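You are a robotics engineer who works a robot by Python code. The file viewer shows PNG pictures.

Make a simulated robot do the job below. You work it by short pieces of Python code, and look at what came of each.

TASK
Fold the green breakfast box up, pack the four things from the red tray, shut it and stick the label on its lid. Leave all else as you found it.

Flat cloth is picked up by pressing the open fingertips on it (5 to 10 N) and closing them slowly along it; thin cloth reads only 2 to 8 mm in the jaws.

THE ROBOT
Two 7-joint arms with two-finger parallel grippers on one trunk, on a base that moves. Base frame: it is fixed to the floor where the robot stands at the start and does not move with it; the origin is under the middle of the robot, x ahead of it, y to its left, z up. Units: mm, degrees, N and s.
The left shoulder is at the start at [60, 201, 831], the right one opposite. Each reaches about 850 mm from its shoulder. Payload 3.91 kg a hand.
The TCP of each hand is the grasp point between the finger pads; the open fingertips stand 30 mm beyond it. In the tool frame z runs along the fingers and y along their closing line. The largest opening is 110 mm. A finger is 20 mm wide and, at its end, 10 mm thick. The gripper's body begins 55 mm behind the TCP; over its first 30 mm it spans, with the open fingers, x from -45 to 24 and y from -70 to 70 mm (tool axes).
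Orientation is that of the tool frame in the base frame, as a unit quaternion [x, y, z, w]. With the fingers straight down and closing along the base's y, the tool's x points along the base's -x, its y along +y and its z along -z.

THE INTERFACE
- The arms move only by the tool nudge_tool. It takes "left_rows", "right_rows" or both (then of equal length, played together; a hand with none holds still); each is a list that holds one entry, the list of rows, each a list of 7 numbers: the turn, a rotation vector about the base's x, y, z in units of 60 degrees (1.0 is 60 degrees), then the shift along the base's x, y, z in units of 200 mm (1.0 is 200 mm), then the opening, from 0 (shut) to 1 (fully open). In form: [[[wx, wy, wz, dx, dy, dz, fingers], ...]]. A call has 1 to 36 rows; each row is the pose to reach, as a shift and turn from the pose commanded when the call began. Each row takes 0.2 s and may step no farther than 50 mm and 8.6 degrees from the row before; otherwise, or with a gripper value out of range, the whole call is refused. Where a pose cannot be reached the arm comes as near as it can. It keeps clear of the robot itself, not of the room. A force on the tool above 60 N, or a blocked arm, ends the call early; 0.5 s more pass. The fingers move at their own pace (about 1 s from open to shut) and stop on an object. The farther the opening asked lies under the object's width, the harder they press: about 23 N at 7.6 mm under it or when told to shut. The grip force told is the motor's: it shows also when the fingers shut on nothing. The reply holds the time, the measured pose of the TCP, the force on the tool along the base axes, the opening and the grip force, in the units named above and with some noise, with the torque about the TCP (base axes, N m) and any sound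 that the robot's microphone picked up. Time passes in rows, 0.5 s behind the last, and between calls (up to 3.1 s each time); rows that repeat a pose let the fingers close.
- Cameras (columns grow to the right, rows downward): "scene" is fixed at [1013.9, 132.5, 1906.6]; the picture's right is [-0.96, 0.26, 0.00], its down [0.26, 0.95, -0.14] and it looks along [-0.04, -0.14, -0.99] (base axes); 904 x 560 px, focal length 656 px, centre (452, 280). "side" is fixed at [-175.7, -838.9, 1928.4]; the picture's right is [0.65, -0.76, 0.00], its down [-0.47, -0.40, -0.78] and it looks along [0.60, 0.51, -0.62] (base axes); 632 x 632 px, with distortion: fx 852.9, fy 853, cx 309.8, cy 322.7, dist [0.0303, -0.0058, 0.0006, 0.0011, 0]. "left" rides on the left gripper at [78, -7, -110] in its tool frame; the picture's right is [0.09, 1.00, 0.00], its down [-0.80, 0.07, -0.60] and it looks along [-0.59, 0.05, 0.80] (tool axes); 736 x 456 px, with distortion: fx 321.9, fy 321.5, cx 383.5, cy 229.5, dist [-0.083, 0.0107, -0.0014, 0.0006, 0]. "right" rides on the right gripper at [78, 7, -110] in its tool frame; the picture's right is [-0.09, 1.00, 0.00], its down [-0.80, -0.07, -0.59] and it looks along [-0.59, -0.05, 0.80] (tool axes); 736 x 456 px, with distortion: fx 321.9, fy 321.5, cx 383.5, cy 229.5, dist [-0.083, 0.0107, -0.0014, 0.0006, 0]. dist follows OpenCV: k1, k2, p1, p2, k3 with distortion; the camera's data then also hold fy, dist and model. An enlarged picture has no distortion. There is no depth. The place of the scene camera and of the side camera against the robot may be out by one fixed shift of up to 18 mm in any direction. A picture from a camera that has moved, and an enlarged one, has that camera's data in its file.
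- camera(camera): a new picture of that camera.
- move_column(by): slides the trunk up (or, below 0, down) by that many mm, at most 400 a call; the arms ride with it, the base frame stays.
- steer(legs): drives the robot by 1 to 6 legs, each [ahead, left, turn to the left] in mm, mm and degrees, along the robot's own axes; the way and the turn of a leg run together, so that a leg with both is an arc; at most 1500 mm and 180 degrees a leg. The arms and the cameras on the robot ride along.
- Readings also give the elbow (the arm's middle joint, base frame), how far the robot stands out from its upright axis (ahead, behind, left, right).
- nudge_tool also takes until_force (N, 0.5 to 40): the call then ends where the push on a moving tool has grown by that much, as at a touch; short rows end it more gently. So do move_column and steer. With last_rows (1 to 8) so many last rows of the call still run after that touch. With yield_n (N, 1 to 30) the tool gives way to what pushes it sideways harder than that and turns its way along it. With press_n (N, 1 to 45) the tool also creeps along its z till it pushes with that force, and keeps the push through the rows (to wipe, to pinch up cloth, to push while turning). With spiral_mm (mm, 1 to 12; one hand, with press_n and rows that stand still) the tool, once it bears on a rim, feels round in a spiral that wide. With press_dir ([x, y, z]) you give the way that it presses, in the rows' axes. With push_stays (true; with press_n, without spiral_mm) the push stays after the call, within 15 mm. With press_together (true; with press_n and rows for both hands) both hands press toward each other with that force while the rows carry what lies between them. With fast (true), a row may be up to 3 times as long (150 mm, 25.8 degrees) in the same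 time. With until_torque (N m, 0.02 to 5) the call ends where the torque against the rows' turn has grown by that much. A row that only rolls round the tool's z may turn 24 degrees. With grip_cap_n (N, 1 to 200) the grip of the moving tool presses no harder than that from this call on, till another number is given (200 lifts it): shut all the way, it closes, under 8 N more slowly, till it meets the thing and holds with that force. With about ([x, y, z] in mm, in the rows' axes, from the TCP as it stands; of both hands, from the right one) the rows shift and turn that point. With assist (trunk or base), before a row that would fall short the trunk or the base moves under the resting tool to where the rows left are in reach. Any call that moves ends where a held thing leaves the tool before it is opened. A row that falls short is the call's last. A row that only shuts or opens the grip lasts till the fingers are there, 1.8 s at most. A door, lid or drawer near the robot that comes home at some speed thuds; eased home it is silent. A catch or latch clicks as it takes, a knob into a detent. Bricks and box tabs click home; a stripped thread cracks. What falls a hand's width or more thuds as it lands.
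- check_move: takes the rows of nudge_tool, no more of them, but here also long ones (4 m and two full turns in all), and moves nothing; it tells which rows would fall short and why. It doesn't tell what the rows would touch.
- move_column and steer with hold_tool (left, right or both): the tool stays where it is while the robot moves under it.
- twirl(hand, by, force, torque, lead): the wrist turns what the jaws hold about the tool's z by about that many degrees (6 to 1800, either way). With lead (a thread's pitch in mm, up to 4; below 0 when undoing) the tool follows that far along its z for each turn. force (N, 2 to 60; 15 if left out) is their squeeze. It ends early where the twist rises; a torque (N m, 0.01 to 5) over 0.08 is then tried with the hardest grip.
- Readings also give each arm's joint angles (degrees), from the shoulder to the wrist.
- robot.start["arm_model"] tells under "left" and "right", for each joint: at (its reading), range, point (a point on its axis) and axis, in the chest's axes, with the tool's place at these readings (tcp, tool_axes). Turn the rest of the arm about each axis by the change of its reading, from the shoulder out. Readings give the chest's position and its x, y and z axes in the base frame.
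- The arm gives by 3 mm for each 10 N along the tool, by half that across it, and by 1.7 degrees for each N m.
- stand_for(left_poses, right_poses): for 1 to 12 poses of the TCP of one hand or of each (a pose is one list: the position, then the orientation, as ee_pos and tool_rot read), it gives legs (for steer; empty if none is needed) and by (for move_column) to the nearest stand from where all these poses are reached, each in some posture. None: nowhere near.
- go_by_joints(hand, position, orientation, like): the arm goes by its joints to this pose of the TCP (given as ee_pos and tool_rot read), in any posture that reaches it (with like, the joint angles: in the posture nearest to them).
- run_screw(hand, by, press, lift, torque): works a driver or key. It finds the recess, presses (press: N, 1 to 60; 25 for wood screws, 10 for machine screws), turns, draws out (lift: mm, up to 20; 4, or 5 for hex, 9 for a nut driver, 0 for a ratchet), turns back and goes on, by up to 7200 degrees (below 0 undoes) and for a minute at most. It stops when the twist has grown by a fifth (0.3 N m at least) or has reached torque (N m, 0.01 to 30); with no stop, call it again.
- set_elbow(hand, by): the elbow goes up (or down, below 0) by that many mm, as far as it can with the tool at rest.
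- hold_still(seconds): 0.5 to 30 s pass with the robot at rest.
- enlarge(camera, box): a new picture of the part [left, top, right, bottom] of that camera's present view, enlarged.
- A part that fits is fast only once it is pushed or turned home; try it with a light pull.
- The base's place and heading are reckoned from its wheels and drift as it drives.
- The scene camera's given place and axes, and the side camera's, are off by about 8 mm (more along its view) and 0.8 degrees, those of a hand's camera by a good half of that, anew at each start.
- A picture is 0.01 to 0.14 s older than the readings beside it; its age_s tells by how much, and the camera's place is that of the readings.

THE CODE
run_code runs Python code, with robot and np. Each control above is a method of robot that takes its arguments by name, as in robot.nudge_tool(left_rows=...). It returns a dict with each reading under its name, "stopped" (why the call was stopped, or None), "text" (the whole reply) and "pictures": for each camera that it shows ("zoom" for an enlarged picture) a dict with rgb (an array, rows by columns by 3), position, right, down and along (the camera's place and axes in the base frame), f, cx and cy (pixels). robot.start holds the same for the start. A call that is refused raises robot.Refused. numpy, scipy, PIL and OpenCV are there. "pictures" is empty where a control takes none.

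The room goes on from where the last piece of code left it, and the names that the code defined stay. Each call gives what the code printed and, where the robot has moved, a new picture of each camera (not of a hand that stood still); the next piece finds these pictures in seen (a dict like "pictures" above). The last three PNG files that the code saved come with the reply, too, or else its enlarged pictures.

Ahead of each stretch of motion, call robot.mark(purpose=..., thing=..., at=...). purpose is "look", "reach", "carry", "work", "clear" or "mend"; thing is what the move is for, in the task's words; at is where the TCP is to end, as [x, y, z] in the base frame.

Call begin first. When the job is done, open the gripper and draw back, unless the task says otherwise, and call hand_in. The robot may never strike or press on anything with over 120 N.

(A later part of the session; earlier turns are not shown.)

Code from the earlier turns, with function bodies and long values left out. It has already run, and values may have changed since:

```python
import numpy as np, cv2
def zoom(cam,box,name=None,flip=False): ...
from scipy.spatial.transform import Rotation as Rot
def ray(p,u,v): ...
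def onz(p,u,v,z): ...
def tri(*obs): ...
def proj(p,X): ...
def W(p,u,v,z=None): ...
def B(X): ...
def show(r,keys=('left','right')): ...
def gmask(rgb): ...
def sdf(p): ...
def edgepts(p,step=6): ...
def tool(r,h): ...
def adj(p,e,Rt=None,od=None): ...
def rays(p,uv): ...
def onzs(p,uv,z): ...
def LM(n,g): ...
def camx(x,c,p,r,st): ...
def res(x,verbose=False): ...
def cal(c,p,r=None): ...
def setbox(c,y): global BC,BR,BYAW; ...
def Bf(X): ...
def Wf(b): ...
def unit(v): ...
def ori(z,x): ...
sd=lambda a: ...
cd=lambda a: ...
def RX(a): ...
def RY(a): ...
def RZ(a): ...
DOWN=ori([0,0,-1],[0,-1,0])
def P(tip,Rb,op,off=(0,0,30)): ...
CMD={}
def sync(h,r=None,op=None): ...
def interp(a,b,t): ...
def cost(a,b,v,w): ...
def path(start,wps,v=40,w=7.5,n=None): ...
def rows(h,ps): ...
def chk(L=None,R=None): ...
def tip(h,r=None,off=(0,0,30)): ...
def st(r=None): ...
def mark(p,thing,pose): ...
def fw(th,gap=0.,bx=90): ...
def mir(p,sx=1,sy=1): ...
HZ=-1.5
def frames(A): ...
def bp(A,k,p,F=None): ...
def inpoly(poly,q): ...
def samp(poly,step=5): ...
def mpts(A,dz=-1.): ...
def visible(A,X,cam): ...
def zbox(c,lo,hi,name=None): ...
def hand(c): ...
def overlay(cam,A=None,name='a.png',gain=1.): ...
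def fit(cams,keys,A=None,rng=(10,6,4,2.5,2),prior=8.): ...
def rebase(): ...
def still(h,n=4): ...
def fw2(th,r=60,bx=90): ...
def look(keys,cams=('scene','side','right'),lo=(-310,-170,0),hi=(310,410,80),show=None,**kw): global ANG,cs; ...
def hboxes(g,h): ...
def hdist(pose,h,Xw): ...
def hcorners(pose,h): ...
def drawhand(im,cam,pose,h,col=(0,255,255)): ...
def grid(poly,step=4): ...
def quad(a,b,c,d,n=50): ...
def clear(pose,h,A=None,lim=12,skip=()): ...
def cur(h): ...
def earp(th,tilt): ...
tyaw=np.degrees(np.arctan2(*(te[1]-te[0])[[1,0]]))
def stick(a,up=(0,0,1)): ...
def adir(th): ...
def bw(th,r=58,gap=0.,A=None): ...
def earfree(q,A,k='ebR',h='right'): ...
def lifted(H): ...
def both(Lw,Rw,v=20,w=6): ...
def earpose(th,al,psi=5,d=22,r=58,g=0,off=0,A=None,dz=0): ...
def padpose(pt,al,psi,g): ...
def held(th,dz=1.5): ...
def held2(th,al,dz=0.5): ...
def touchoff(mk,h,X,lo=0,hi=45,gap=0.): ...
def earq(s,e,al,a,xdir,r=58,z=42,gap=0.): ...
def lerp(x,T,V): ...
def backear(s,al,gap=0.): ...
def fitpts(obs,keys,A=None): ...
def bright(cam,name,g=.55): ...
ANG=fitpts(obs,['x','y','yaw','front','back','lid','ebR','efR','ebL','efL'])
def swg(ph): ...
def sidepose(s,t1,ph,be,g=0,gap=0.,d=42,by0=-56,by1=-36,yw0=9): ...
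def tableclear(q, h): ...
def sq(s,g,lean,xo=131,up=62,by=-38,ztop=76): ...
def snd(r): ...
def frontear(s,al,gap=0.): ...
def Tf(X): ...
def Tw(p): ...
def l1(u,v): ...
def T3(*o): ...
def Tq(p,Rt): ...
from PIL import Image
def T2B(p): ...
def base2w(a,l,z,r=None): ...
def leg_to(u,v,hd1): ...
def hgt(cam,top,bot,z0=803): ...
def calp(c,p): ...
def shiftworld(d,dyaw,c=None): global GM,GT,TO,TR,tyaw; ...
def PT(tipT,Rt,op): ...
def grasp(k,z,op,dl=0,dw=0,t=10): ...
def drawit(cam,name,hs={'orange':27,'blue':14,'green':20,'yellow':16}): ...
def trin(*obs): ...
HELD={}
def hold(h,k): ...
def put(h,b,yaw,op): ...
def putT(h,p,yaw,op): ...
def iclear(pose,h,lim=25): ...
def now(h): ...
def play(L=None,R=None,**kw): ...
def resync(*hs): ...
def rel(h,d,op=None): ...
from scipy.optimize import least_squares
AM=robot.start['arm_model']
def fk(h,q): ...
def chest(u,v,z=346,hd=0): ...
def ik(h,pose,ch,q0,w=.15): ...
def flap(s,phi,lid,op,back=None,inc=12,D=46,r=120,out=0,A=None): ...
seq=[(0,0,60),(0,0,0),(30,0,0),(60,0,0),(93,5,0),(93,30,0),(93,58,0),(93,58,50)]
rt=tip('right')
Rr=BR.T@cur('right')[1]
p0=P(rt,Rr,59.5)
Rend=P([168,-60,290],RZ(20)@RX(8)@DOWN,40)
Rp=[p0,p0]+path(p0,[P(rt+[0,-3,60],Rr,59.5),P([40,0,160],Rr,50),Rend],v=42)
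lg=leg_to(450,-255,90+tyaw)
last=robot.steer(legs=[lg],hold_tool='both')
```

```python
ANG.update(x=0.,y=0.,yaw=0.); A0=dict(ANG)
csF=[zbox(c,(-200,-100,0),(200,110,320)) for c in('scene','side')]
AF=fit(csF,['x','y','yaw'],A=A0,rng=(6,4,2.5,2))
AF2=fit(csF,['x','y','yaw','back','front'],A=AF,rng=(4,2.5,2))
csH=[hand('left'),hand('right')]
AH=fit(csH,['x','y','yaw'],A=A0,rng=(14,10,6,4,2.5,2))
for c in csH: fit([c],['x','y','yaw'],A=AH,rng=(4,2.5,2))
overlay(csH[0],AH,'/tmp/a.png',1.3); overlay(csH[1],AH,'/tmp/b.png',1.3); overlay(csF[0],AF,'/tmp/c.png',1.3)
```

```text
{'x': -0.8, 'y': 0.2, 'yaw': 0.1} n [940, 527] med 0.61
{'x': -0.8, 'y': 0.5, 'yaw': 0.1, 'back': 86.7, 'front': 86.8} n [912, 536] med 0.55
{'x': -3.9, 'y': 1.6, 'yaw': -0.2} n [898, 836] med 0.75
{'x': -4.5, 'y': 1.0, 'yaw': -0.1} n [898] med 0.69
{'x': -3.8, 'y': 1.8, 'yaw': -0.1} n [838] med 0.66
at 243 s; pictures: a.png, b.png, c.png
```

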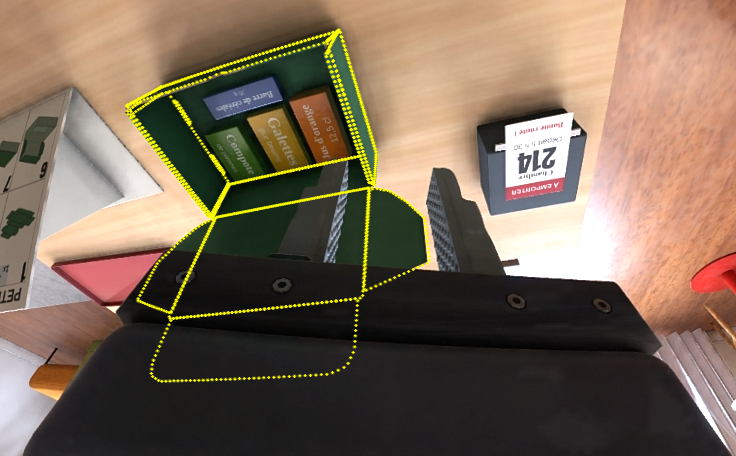

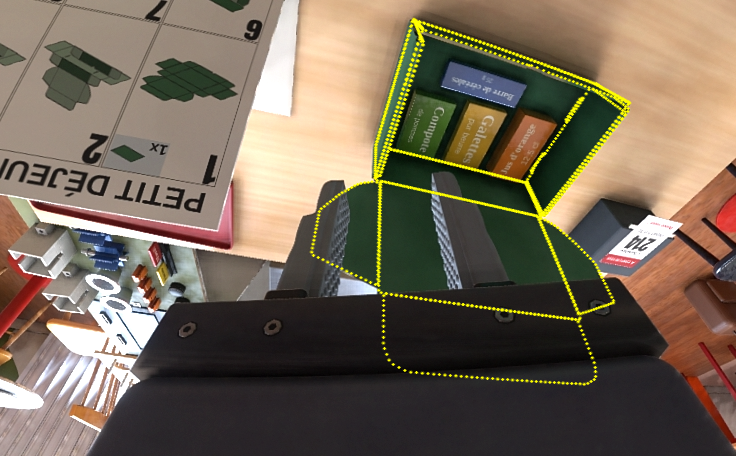

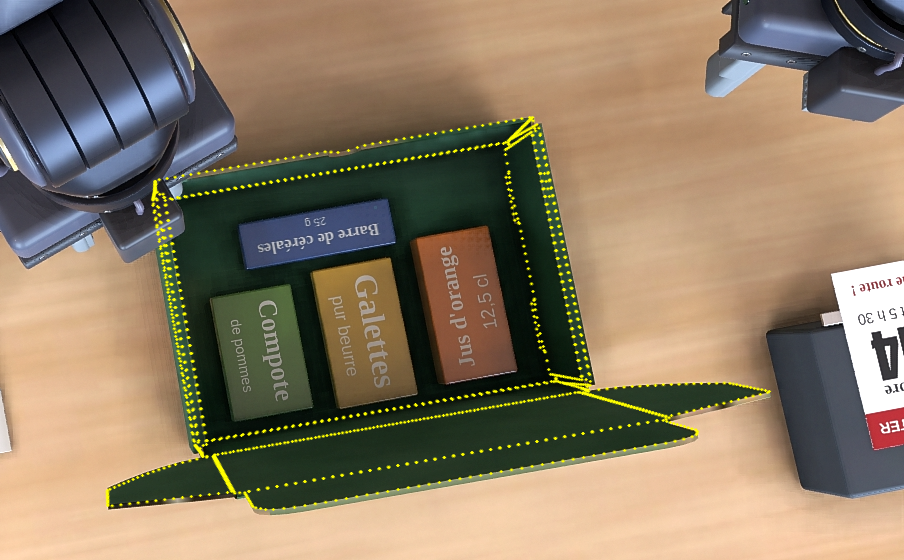

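```python
shiftworld(BR@[-3.2,1.2,0],-0.25); ANG=dict(AF2); ANG.update(x=-0.8,y=0.3,yaw=0.1,front=86.5); rebase()
Lp=path(CMD['left'],[P([-192,20,280],RZ(-60)@RX(9)@DOWN,36),flap(-1,0,0,32,out=42)],v=30)
Rp=path(CMD['right'],[P([180,20,285],RZ(60)@RX(9)@DOWN,36),flap(1,0,0,32,out=42)],v=30,n=len(Lp))
Lp=path(CMD['left'],[P([-192,20,280],RZ(-60)@RX(9)@DOWN,36),flap(-1,0,0,32,out=42)],v=30,n=len(Rp))
for a,b in zip(Lp,Rp): print(clear(a,'left',lim=25),clear(b,'right',lim=25))
seq=[(0,0),(30,0),(60,0),(93,5),(93,30),(93,58)]
chk(Lp+[flap(-1,*s,4) for s in seq],Rp+[flap(1,*s,4) for s in seq])
```

```text
[] []
[] []
[] []
[] []
[] []
[] []
[] []
[] []
[] []
['dfL/tip+ 25'] ['dfR/tip- 25']
every row is in reach
at 243 s; pictures: scene, side
```

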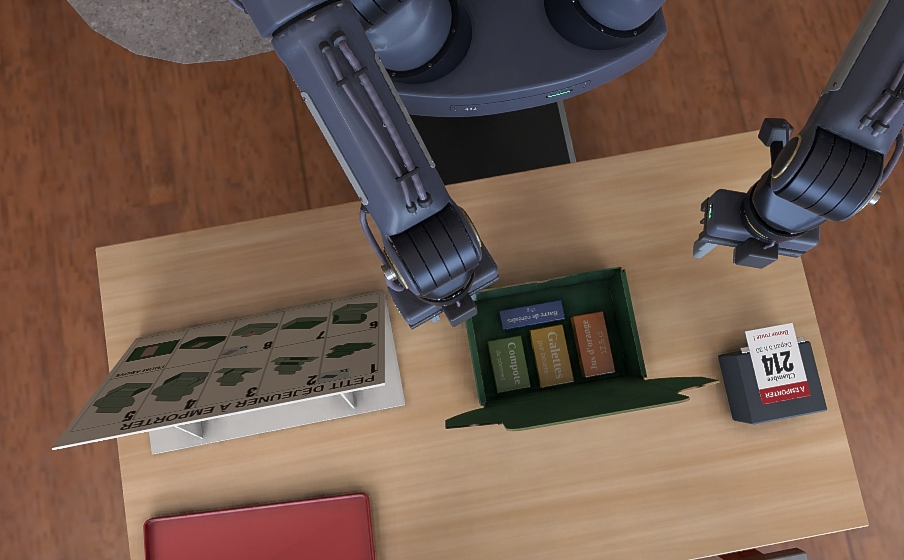

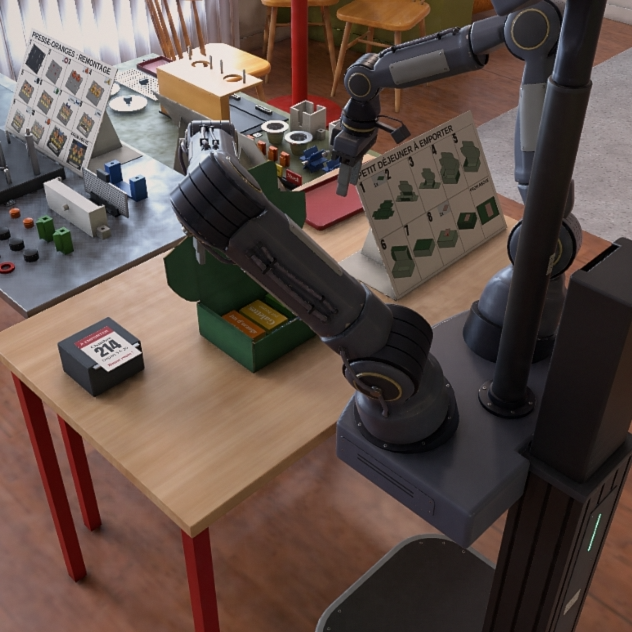

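```python
Lp+= [flap(-1,0,0,30,out=o) for o in(22,8,1,0)]; Rp+=[flap(1,0,0,30,out=o) for o in(22,8,1,0)]
mark('reach','side flaps of the lid',flap(1,0,0,30))
r=play(Lp,Rp)
cl=hand('left'); cr=hand('right'); overlay(cl,name='/tmp/a.png',gain=1.4); overlay(cr,name='/tmp/b.png',gain=1.4)
for h in('left','right'):
    t,Rm=now(h); print(h,((t-CMD[h][0])@BR).round(1))
```

```text
t=246.7 stopped=None
   l tip [-166.    94.5  196.3] F [-0.3 -0.2 -0.2] T [0.04, 0.0, 0.06] op 29.9 gf 0.1 [15, 68, 53, 47, -56, 88, -68]
   r tip [164.2  94.1 194.4] F [-0.  -0.5 -1. ] T [0.04, 0.0, 0.0] op 30.0 gf 0.1 [3, 57, 8, 52, -15, 75, -82]
   {"left joints allow a turn about the tool's z of": [100.0, -250.0], "right joints allow a turn about the tool's z of": [280.0, -100.0]}
left [-1.4 -0.1 -0.3]
right [ 0.1 -1.1  1.1]
at 247 s; pictures: scene, right, left, side, a.png, b.png
```

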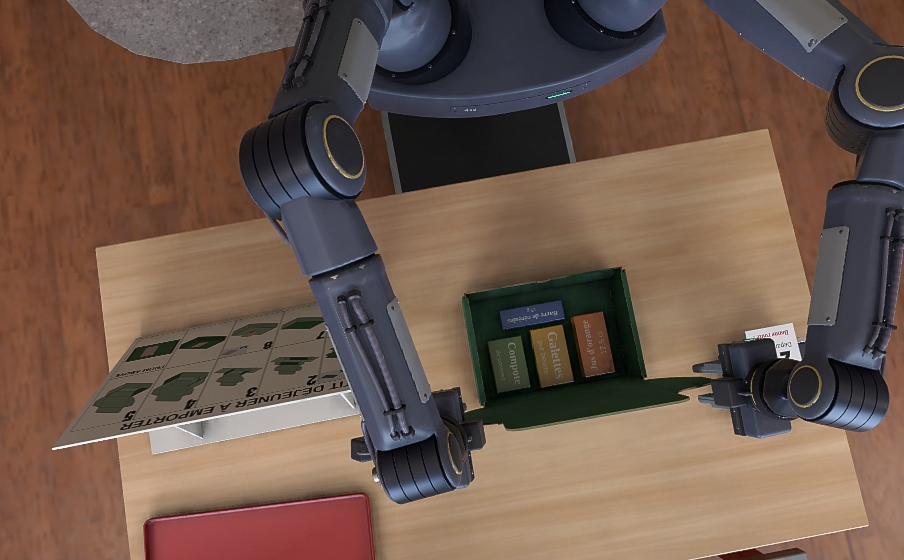

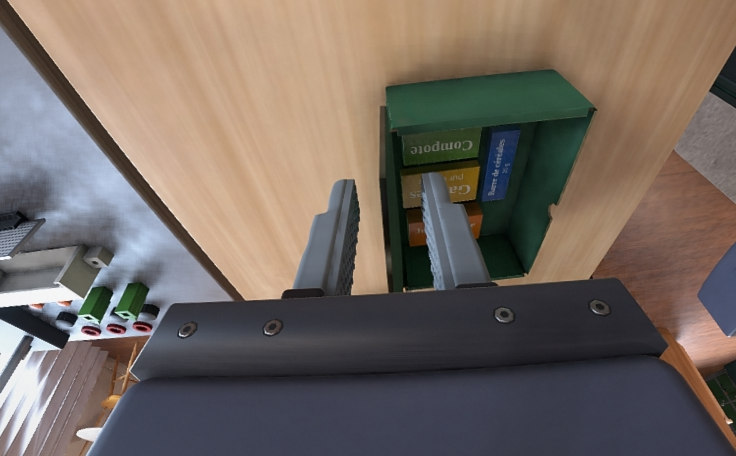

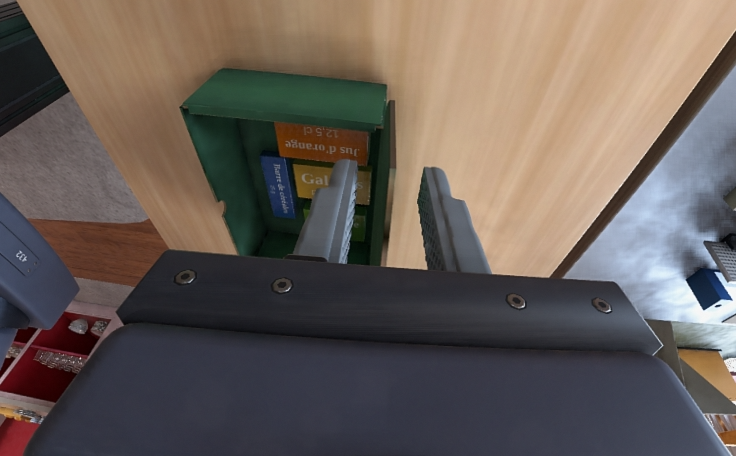

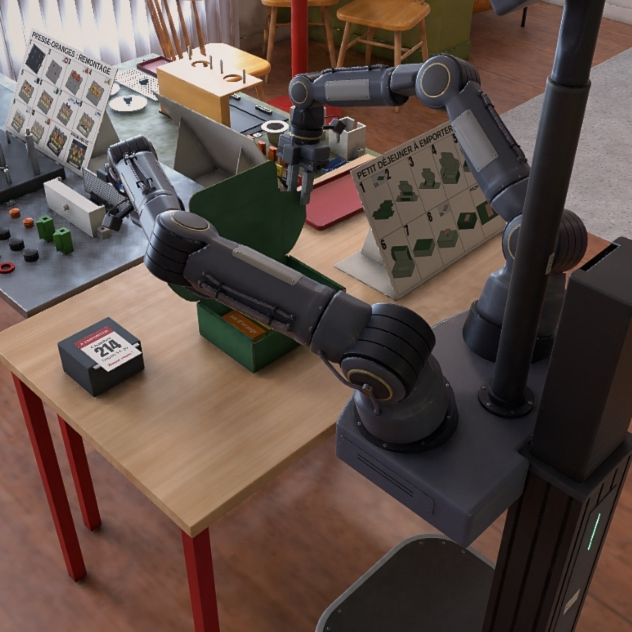

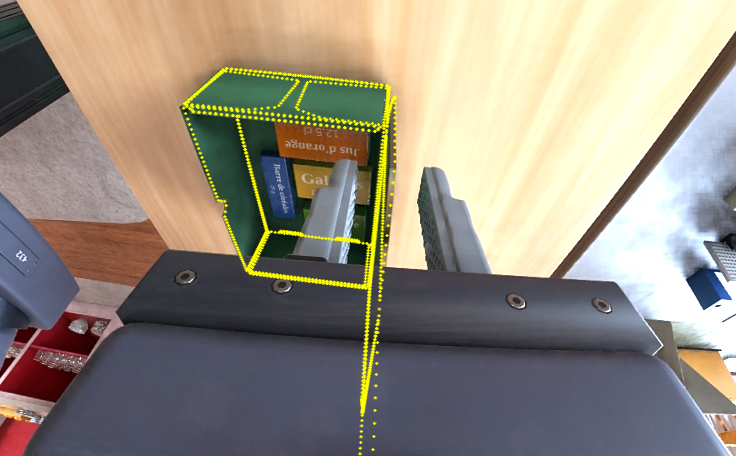

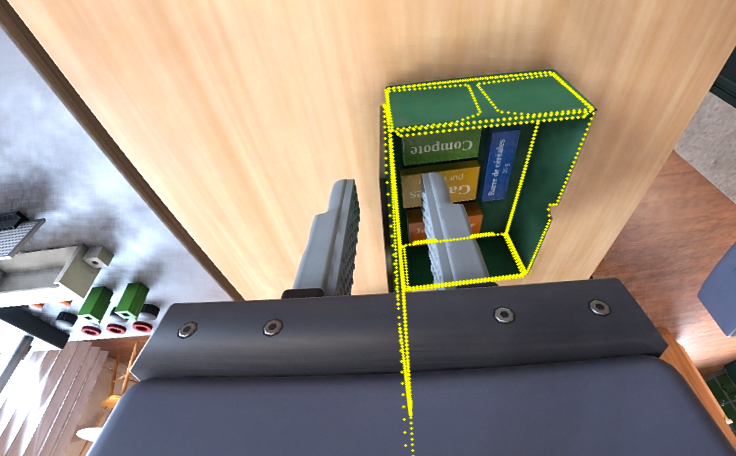

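```python
mark('work','side flaps of the lid',flap(1,96,0,0))
r=play([flap(-1,0,0,0)],[flap(1,0,0,0)])
ph=[4,10,17,24,31,38,45,52,59,66,73,80,86,92,96]
r=play([flap(-1,p,0,0) for p in ph],[flap(1,p,0,0) for p in ph])
print('elbows',Tf(last['left_elbow']),Tf(last['right_elbow']))
ANG.update(dfL=96.,dfR=96.)
look(['x','y','yaw','lid','dfL','dfR'],cams=('scene','side','left','right'),lo=(-200,-100,0),hi=(200,110,320),show=[0,2,3],rng=(5,3,2))
```

```text
t=247.4 stopped=None
   l tip [-166.2   94.7  196.5] F [0.1 0.3 0.7] T [-0.01, -0.01, -0.02] op 2.2 gf 22.3 [15, 68, 53, 46, -56, 88, -69]
   r tip [164.   94.5 194.6] F [0.1 0.3 0. ] T [-0.01, 0.02, 0.02] op 1.6 gf 23.0 [3, 57, 8, 51, -15, 75, -82]
   {'left_mean force': [0.1, -0.22, -0.05], 'right_mean force': [0.22, 0.0, 0.3], "left joints allow a turn about the tool's z of": [100.0, -250.0], "right joints allow a turn about the tool's z of": [280.0, -100.0]}
t=250.9 stopped=None
   l tip [-113.8   47.8  199. ] F [ 2.7 -0.4 -0.3] T [-0.08, 0.0, -0.23] op 2.1 gf 22.9 [4, 53, 34, 76, -55, 67, 47]
   r tip [111.6  48.7 197.7] F [-2.4  0.4 -1.6] T [-0.05, -0.01, 0.26] op 2.3 gf 23.3 [-25, 48, -22, 78, -8, 51, 22]
   {"left joints allow a turn about the tool's z of": [220.0, -190.0], "right joints allow a turn about the tool's z of": [190.0, -220.0]}
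elbows [148.8  68.9 528.4] [619.7  33.4 592.7]
{'x': -3.4, 'y': -1.0, 'yaw': -1.5, 'lid': -0.4, 'dfL': 95.4, 'dfR': 96.0} n [617, 477, 414, 425] med 0.77
at 251 s; pictures: scene, right, left, side, a.png, b.png, c.png
```

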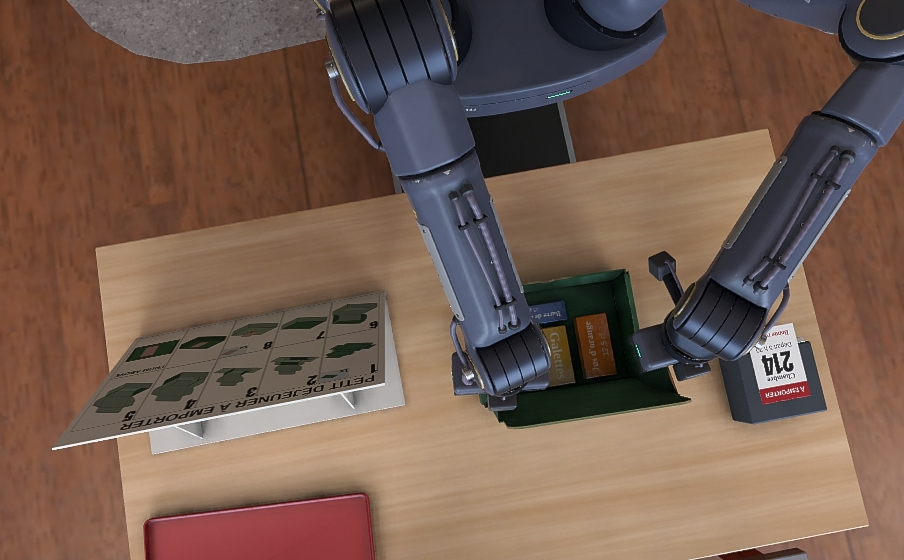

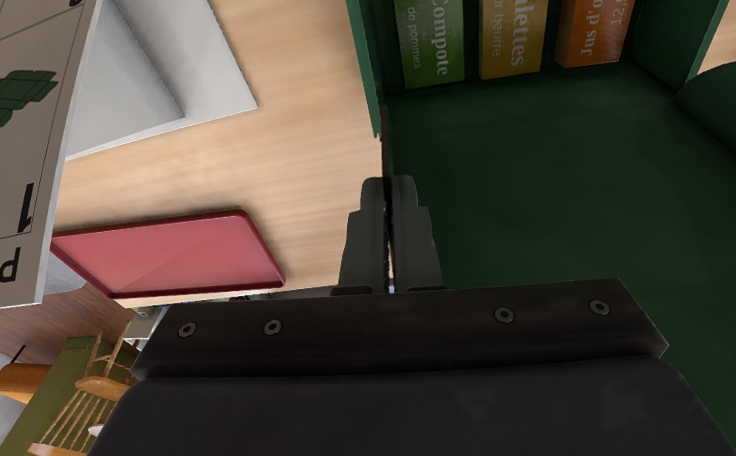

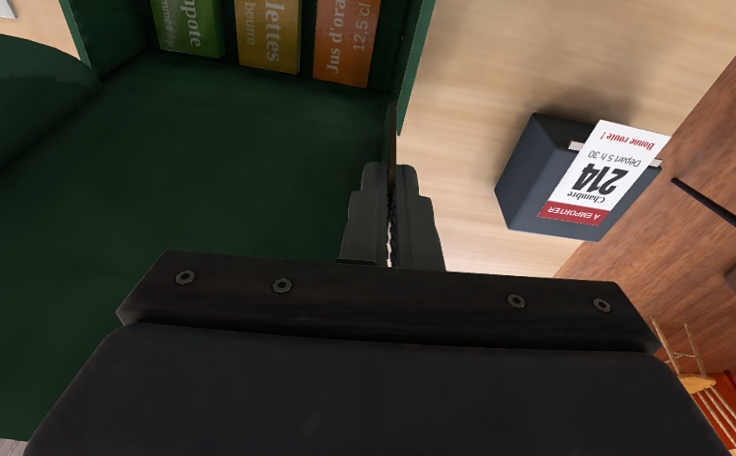

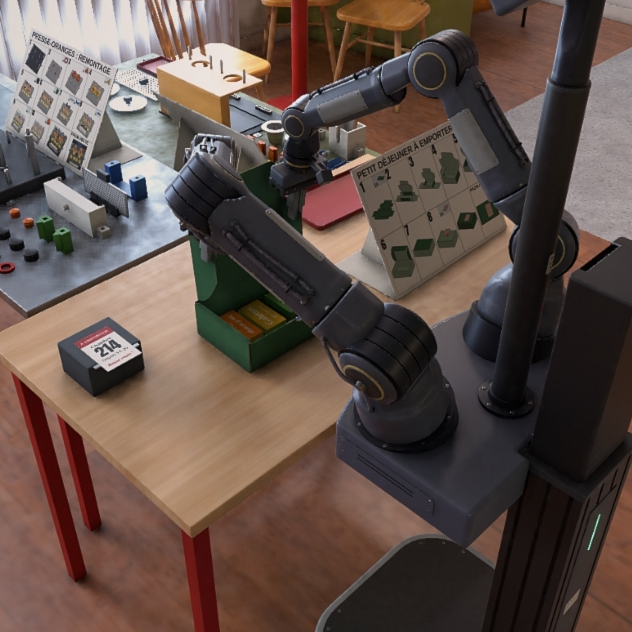

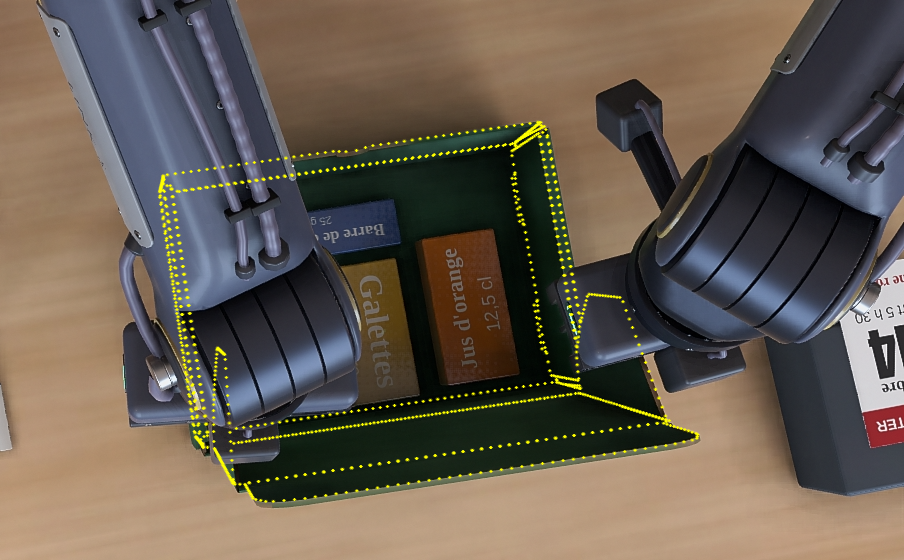

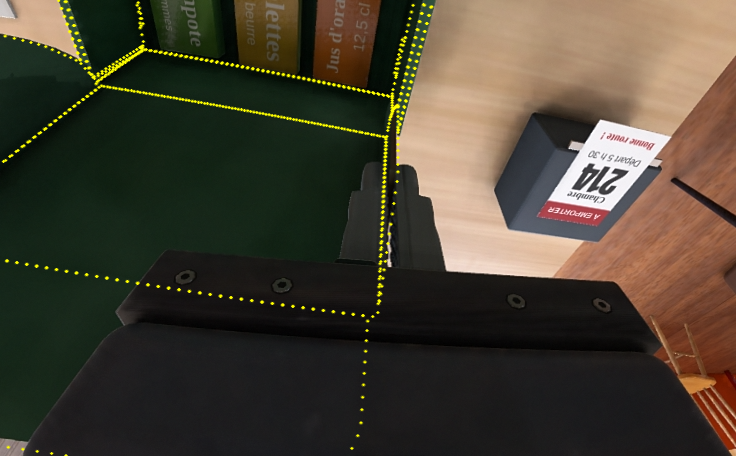

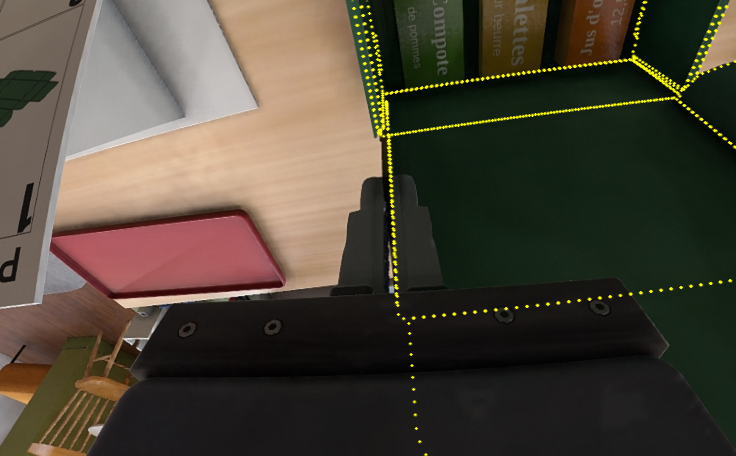

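```python
A1=dict(ANG); C0={h:CMD[h] for h in CMD}
def ride(h,k,A,A0,p0,op=None):
    R0,t0=frames(A0)[k]; R1,t1=frames(A)[k]; M=BR@R1@R0.T@BR.T
    return (Wf(R1@R0.T@(Bf(p0[0])-t0)+t1),M@p0[1],p0[2] if op is None else op)
def lidA(l): return {**A1,'lid':l,'back':A1['back']+(88.5-A1['back'])*min(1,max(l,0)/20)}
mark('work','lid of the green breakfast box',ride('right','lid',lidA(58),A1,C0['right']))
ls=[3,9,15,21]
r=play([ride('left','lid',lidA(l),A1,C0['left']) for l in ls],[ride('right','lid',lidA(l),A1,C0['right']) for l in ls])
ls=[25,29,33,37,41]
r=play([ride('left','lid',lidA(l),A1,C0['left']) for l in ls],[ride('right','lid',lidA(l),A1,C0['right']) for l in ls],until_force=6)
print('elbows',Tf(last['left_elbow']),Tf(last['right_elbow']))
```

```text
t=252.2 stopped=None
   l tip [-115.7    1.5  174.1] F [ 3.2 -0.1  0.7] T [-0.15, 0.11, -0.28] op 2.1 gf 22.8 [2, 42, 23, 110, -92, 38, 92]
   r tip [111.    0.4 175.4] F [-3.8  0.5 -1.7] T [-0.13, -0.01, 0.29] op 2.3 gf 23.2 [-46, 46, -41, 112, -18, 6, 40]
   {"left joints allow a turn about the tool's z of": [260.0, -80.0], "right joints allow a turn about the tool's z of": [220.0, -260.0]}
t=255.0 stopped=None
   l tip [-116.8  -26.2  137.9] F [2.8 1.4 1.8] T [-0.19, 0.24, -0.18] op 2.1 gf 23.0 [4, 51, 20, 126, -147, 58, 142]
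   r tip [109.3 -25.1 142. ] F [-4.6 -1.  -2.6] T [-0.03, -0.01, 0.32] op 2.3 gf 22.3 [-61, 70, -55, 128, 0, -35, 47]
   {"left joints allow a turn about the tool's z of": [150.0, -100.0], "right joints allow a turn about the tool's z of": [290.0, -80.0]}
elbows [149.7  65.1 538.3] [420.  -44.6 546.7]
at 255 s; pictures: scene, right, left, side
```

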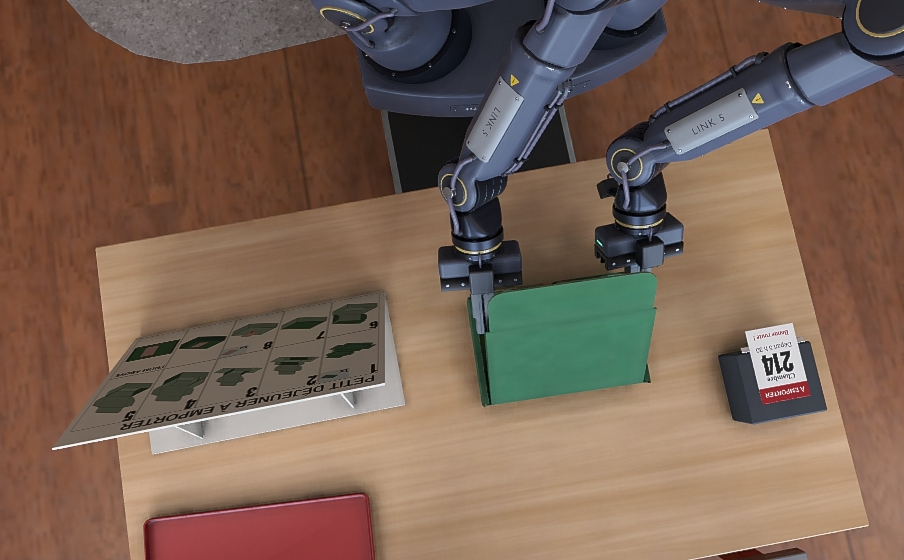

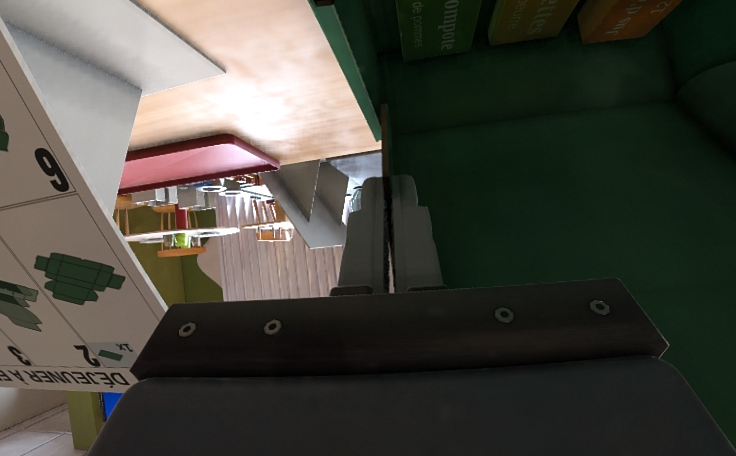

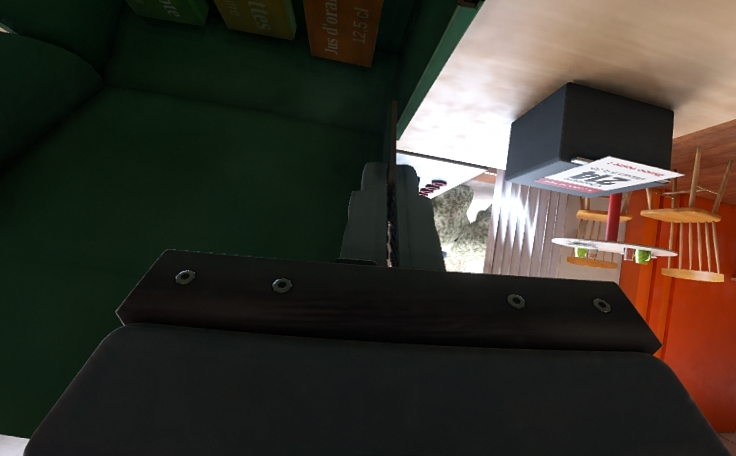

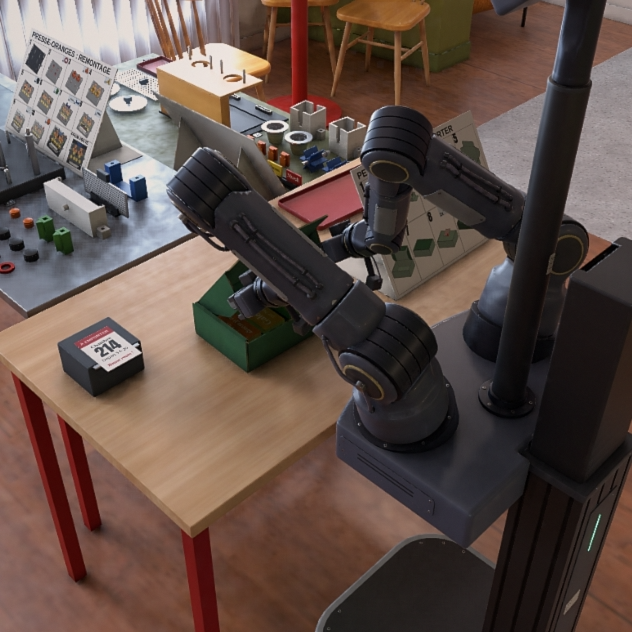

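```python
ANG=lidA(41)
look(['x','y','yaw','lid'],cams=('scene','side','left','right'),lo=(-160,-130,0),hi=(160,110,270),show=[0,1],rng=(5,3,2))
ls=[45,49,53,57,60]
chk([ride('left','lid',lidA(l),A1,C0['left']) for l in ls],[ride('right','lid',lidA(l),A1,C0['right']) for l in ls])
for l in ls: print(l,clear(ride('left','lid',lidA(l),A1,C0['left'],20),'left',lidA(l),lim=25,skip=('dfL','tuck')),clear(ride('right','lid',lidA(l),A1,C0['right'],20),'right',lidA(l),lim=25,skip=('dfR','tuck')))
a=zoom('left',[330,20,470,170])['rgb']; b=zoom('right',[300,20,440,170])['rgb']
g=lambda im:(255*(im/255.)**.6).astype(np.uint8)
Image.fromarray(np.hstack([g(a)[:,130:600],g(b)[:,130:600]])).save('/tmp/c.png')
```

```text
{'x': -5.1, 'y': 3.7, 'yaw': -1.5, 'lid': 41.3} n [588, 434, 407, 415] med 0.57
left hand would fall short: row 4, 5 (row 4: the arm would meet the other arm; short by 8.0 mm and 3.0 degrees; another posture of the arm reaches the last pose; with assist the robot looks for a place from which the rows are in reach)
45 [] []
49 [] []
53 ['outL/tip+ 22', 'spL/tip+ 22', 'inL/tip+ 23'] []
57 ['efL/tip+ 18', 'outL/tip+ 13', 'spL/tip+ 13', 'inL/tip+ 14'] ['efR/tip- 24', 'outR/tip- 19', 'spR/tip- 19', 'inR/tip- 20']
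60 ['front/fin+ 21', 'efL/tip+ 12', 'outL/tip+ 6', 'spL/tip+ 6', 'inL/tip+ 7'] ['efR/tip- 18', 'outR/tip- 13', 'spR/tip- 13', 'inR/tip- 13']
at 255 s; pictures: scene, side, a.png, b.png, c.png
```

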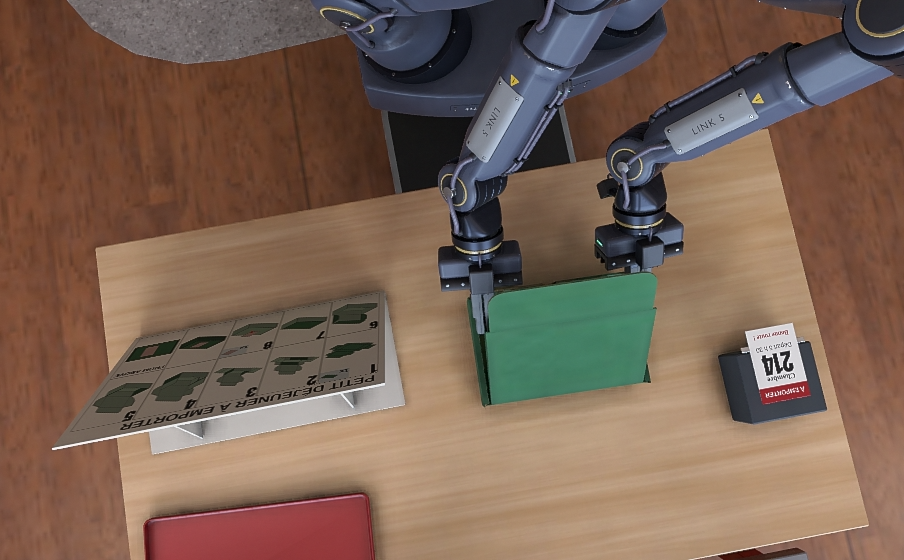

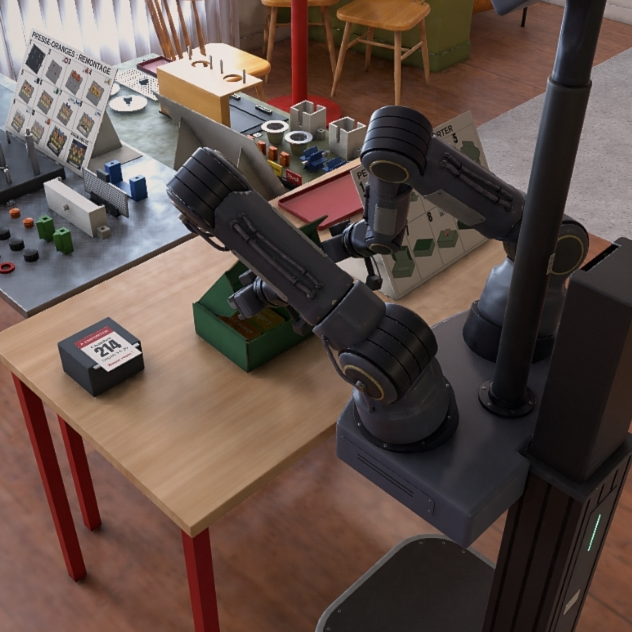

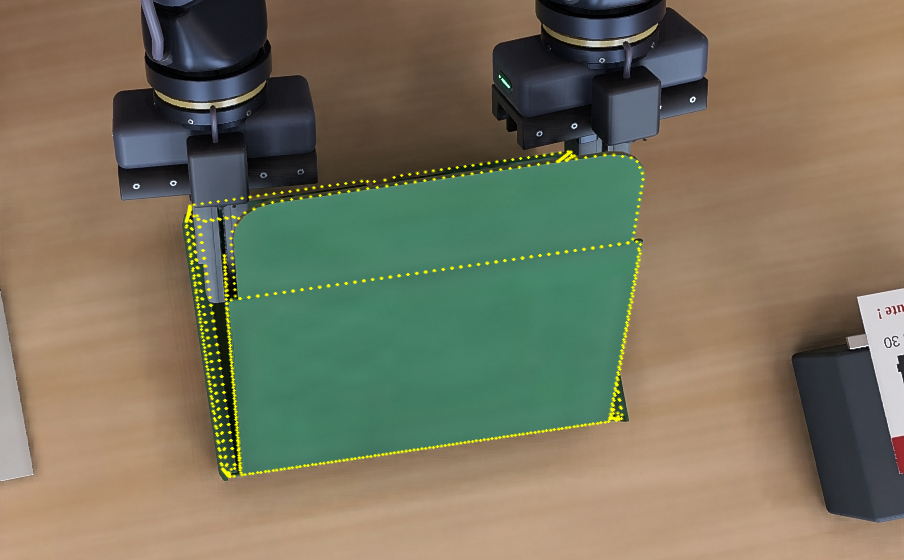

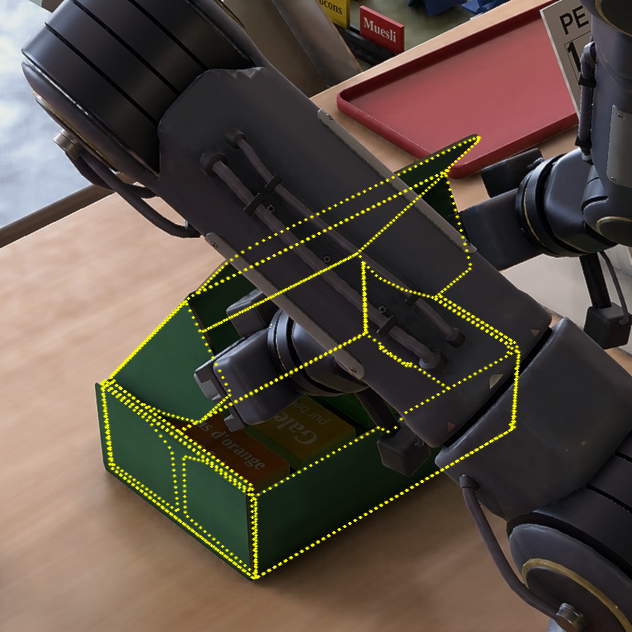

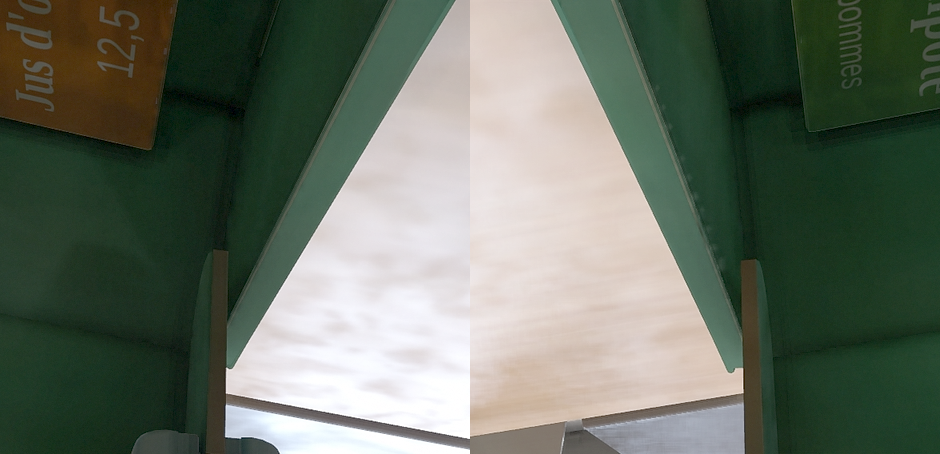

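```python
def chnow(): return np.array(last['chest position']),np.array(last['chest axes']).T
def swivel(h,pose,q0,angs):
    c,Rc=chnow(); q=np.array(q0,float); pts=fk(h,q)[2]@Rc.T+c; S,E,W=pts[1],pts[3],pts[5]; ax=unit(W-S); out=[]
    for sgn in(1,-1):
        q=np.array(q0,float)
        for a in angs:
            Et=S+Rot.from_rotvec(ax*np.radians(a*sgn)).apply(E-S); t=(pose[0]-c)@Rc; Rm=Rc.T@pose[1]
            def f(q):
                a_,b,p=fk(h,q); return np.r_[a_-t,np.degrees(Rot.from_matrix(b@Rm.T).as_rotvec())*3,.05*(p[3]@Rc.T+c-Et)]
            q=least_squares(f,q).x; print(h,a*sgn,q.round().astype(int),Tf(fk(h,q)[2][3]@Rc.T+c).round())
swivel('right',cur('right'),last['right_joint angles'],[0,15,30,45,60,75])
swivel('left',cur('left'),last['left_joint angles'],[0,15,30,45])
```

```text
right 0 [-61  70 -55 127   0 -35  47] [420. -41. 548.]
right 15 [-52  61 -43 127  14 -36  23] [481. -11. 581.]
right 30 [-39  53 -29 127  25 -41   2] [550.  16. 596.]
right 45 [-24  49 -11 127  32 -48 -15] [621.  41. 591.]
right 60 [ -7  49   8 127  36 -55 -30] [690.  61. 568.]
right 75 [  9  52  26 127  37 -64 -43] [752.  75. 526.]
right 0 [-61  70 -55 127   0 -35  47] [420. -41. 548.]
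right -15 [-68  82 -64 127 -14 -36  71] [369. -69. 499.]
right -30 [-73  94 -72 127 -25 -41  92] [334. -95. 438.]
right -45 [-76 106 -79 127 -32 -48 110] [ 316. -117.  367.]
right -60 [-78 119 -86 127 -36 -56 125] [ 317. -133.  293.]
right -75 [-78 132 -94 127 -37 -64 138] [ 336. -141.  221.]
left 0 [   4   51   20  126 -147   58  142] [149.  65. 538.]
left 15 [ -12   49    2  126 -150   50  156] [214.  52. 574.]
left 30 [ -29   51  -17  126 -156   44  173] [284.  33. 591.]
left 45 [ -43   56  -33  126 -165   39  193] [356.   9. 590.]
left 0 [   4   51   20  126 -147   58  142] [149.  65. 538.]
left -15 [  18   57   36  126 -146   65  129] [ 94.  72. 487.]
left -30 [  29   66   49  126 -148   73  116] [ 52.  71. 424.]
left -45 [  37   77   59  126 -151   80  104] [ 28.  64. 353.]
at 255 s; pictures: none, as the robot has not moved
```

```python
last=robot.set_elbow(hand='right',by=46); st(); print('elbows',Tf(last['left_elbow']),Tf(last['right_elbow']))
print(((now('right')[0]-CMD['right'][0])@BR).round(1))
A2=dict(ANG); C1={h:CMD[h] for h in CMD}
ls=[45,49,53,56]
chk([ride('left','lid',{**A2,'lid':l},A2,C1['left']) for l in ls],[ride('right','lid',{**A2,'lid':l},A2,C1['right']) for l in ls])
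```

```text
t=256.0 stopped=None
   l tip [-116.2  -24.6  137.8] F [3.6 0.9 1.9] T [0.09, 0.21, -0.21] op 2.1 gf 22.4 [4, 51, 20, 126, -146, 58, 142]
   r tip [109.9 -25.3 141.6] F [-4.3 -0.1 -1.1] T [0.04, -0.03, 0.31] op 2.3 gf 22.9 [-48, 57, -38, 128, 19, -38, 15]
elbows [147.4  62.5 536.5] [508.3  -2.4 586.3]
[-3.4 -0.1 -1.1]
every row is in reach
at 256 s; pictures: scene, side
```

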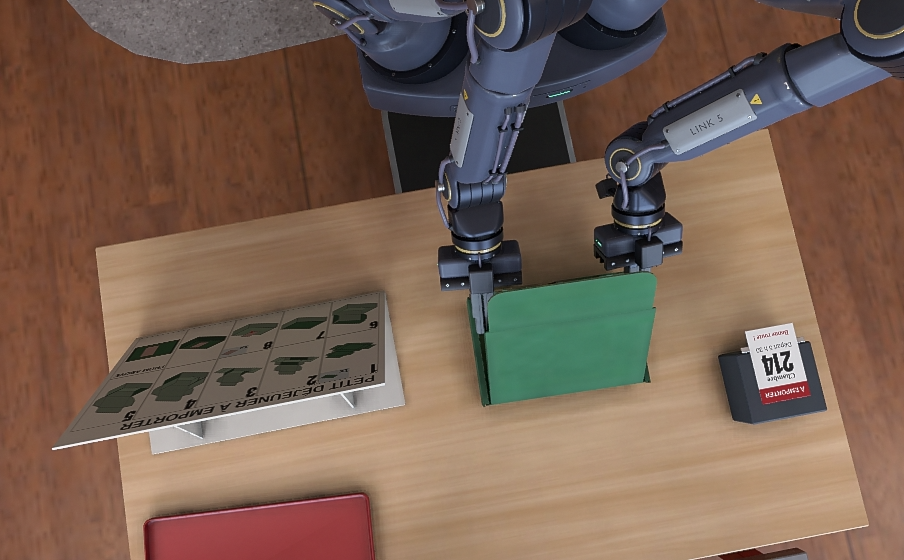

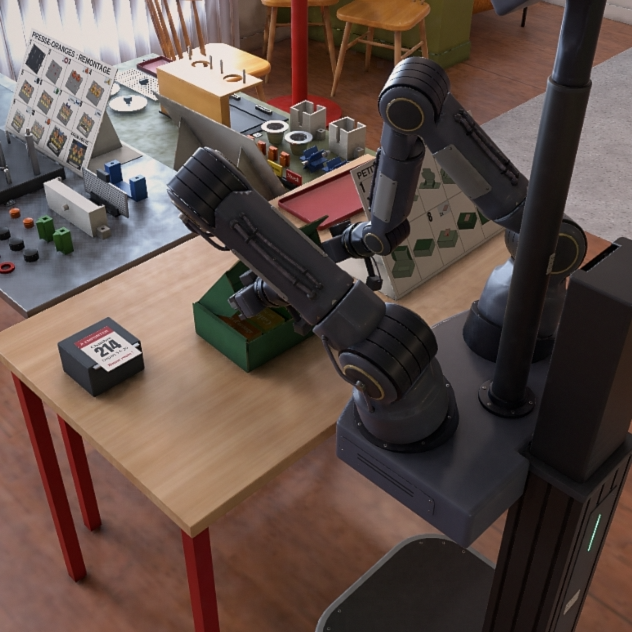

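```python
mark('work','lid of the green breakfast box',ride('right','lid',{**A2,'lid':56},A2,C1['right']))
r=play([ride('left','lid',{**A2,'lid':l},A2,C1['left']) for l in ls],[ride('right','lid',{**A2,'lid':l},A2,C1['right']) for l in ls],until_force=7)
if not r['stopped']:
    mark('clear','side flaps of the lid',CMD['right'])
    r=play([rel('left',[-2,0,0],10),rel('left',[-4,0,0],24),rel('left',[-4,0,0],24)],[rel('right',[4,0,0],10),rel('right',[7,0,0],24),rel('right',[7,0,0],24)])
print('elbows',Tf(last['left_elbow']),Tf(last['right_elbow']))
ANG.update(lid=55.,dfL=90.,dfR=90.)
look(['x','y','yaw','lid'],cams=('scene','side','left','right'),lo=(-160,-130,0),hi=(160,110,270),show=[0,1],rng=(8,5,3,2))
```

```text
t=258.3 stopped=None
   l tip [-115.4  -37.9  106.5] F [4.3 1.3 2.5] T [0.04, 0.34, -0.1] op 2.2 gf 23.1 [-13, 66, -3, 128, -164, 80, 172]
   r tip [108.6 -38.7 110.3] F [-2.9  0.7 -0.6] T [0.03, -0.06, 0.21] op 2.3 gf 22.7 [-45, 76, -32, 130, 26, -68, 23]
   {"left joints allow a turn about the tool's z of": [50.0, 0.0], "right joints allow a turn about the tool's z of": [280.0, -60.0]}
t=259.1 stopped=None
   l tip [-121.9  -38.3  105.7] F [-0.3 -0.1  0.4] T [0.02, 0.02, -0.01] op 24.5 gf 0.0 [-12, 66, -3, 128, -164, 81, 172]
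   r tip [119.  -40.8 111.1] F [ 0.3 -0.4  0.4] T [0.03, -0.01, -0.03] op 24.1 gf 0.1 [-44, 76, -33, 130, 26, -69, 24]
   {"left joints allow a turn about the tool's z of": [50.0, 0.0], "right joints allow a turn about the tool's z of": [280.0, -60.0]}
elbows [251.8 104.5 498. ] [455.6  40.7 503. ]
{'x': -4.3, 'y': 3.0, 'yaw': -1.4, 'lid': 60.3} n [505, 379, 349, 309] med 0.64
at 259 s; pictures: scene, right, left, side, a.png, b.png
```

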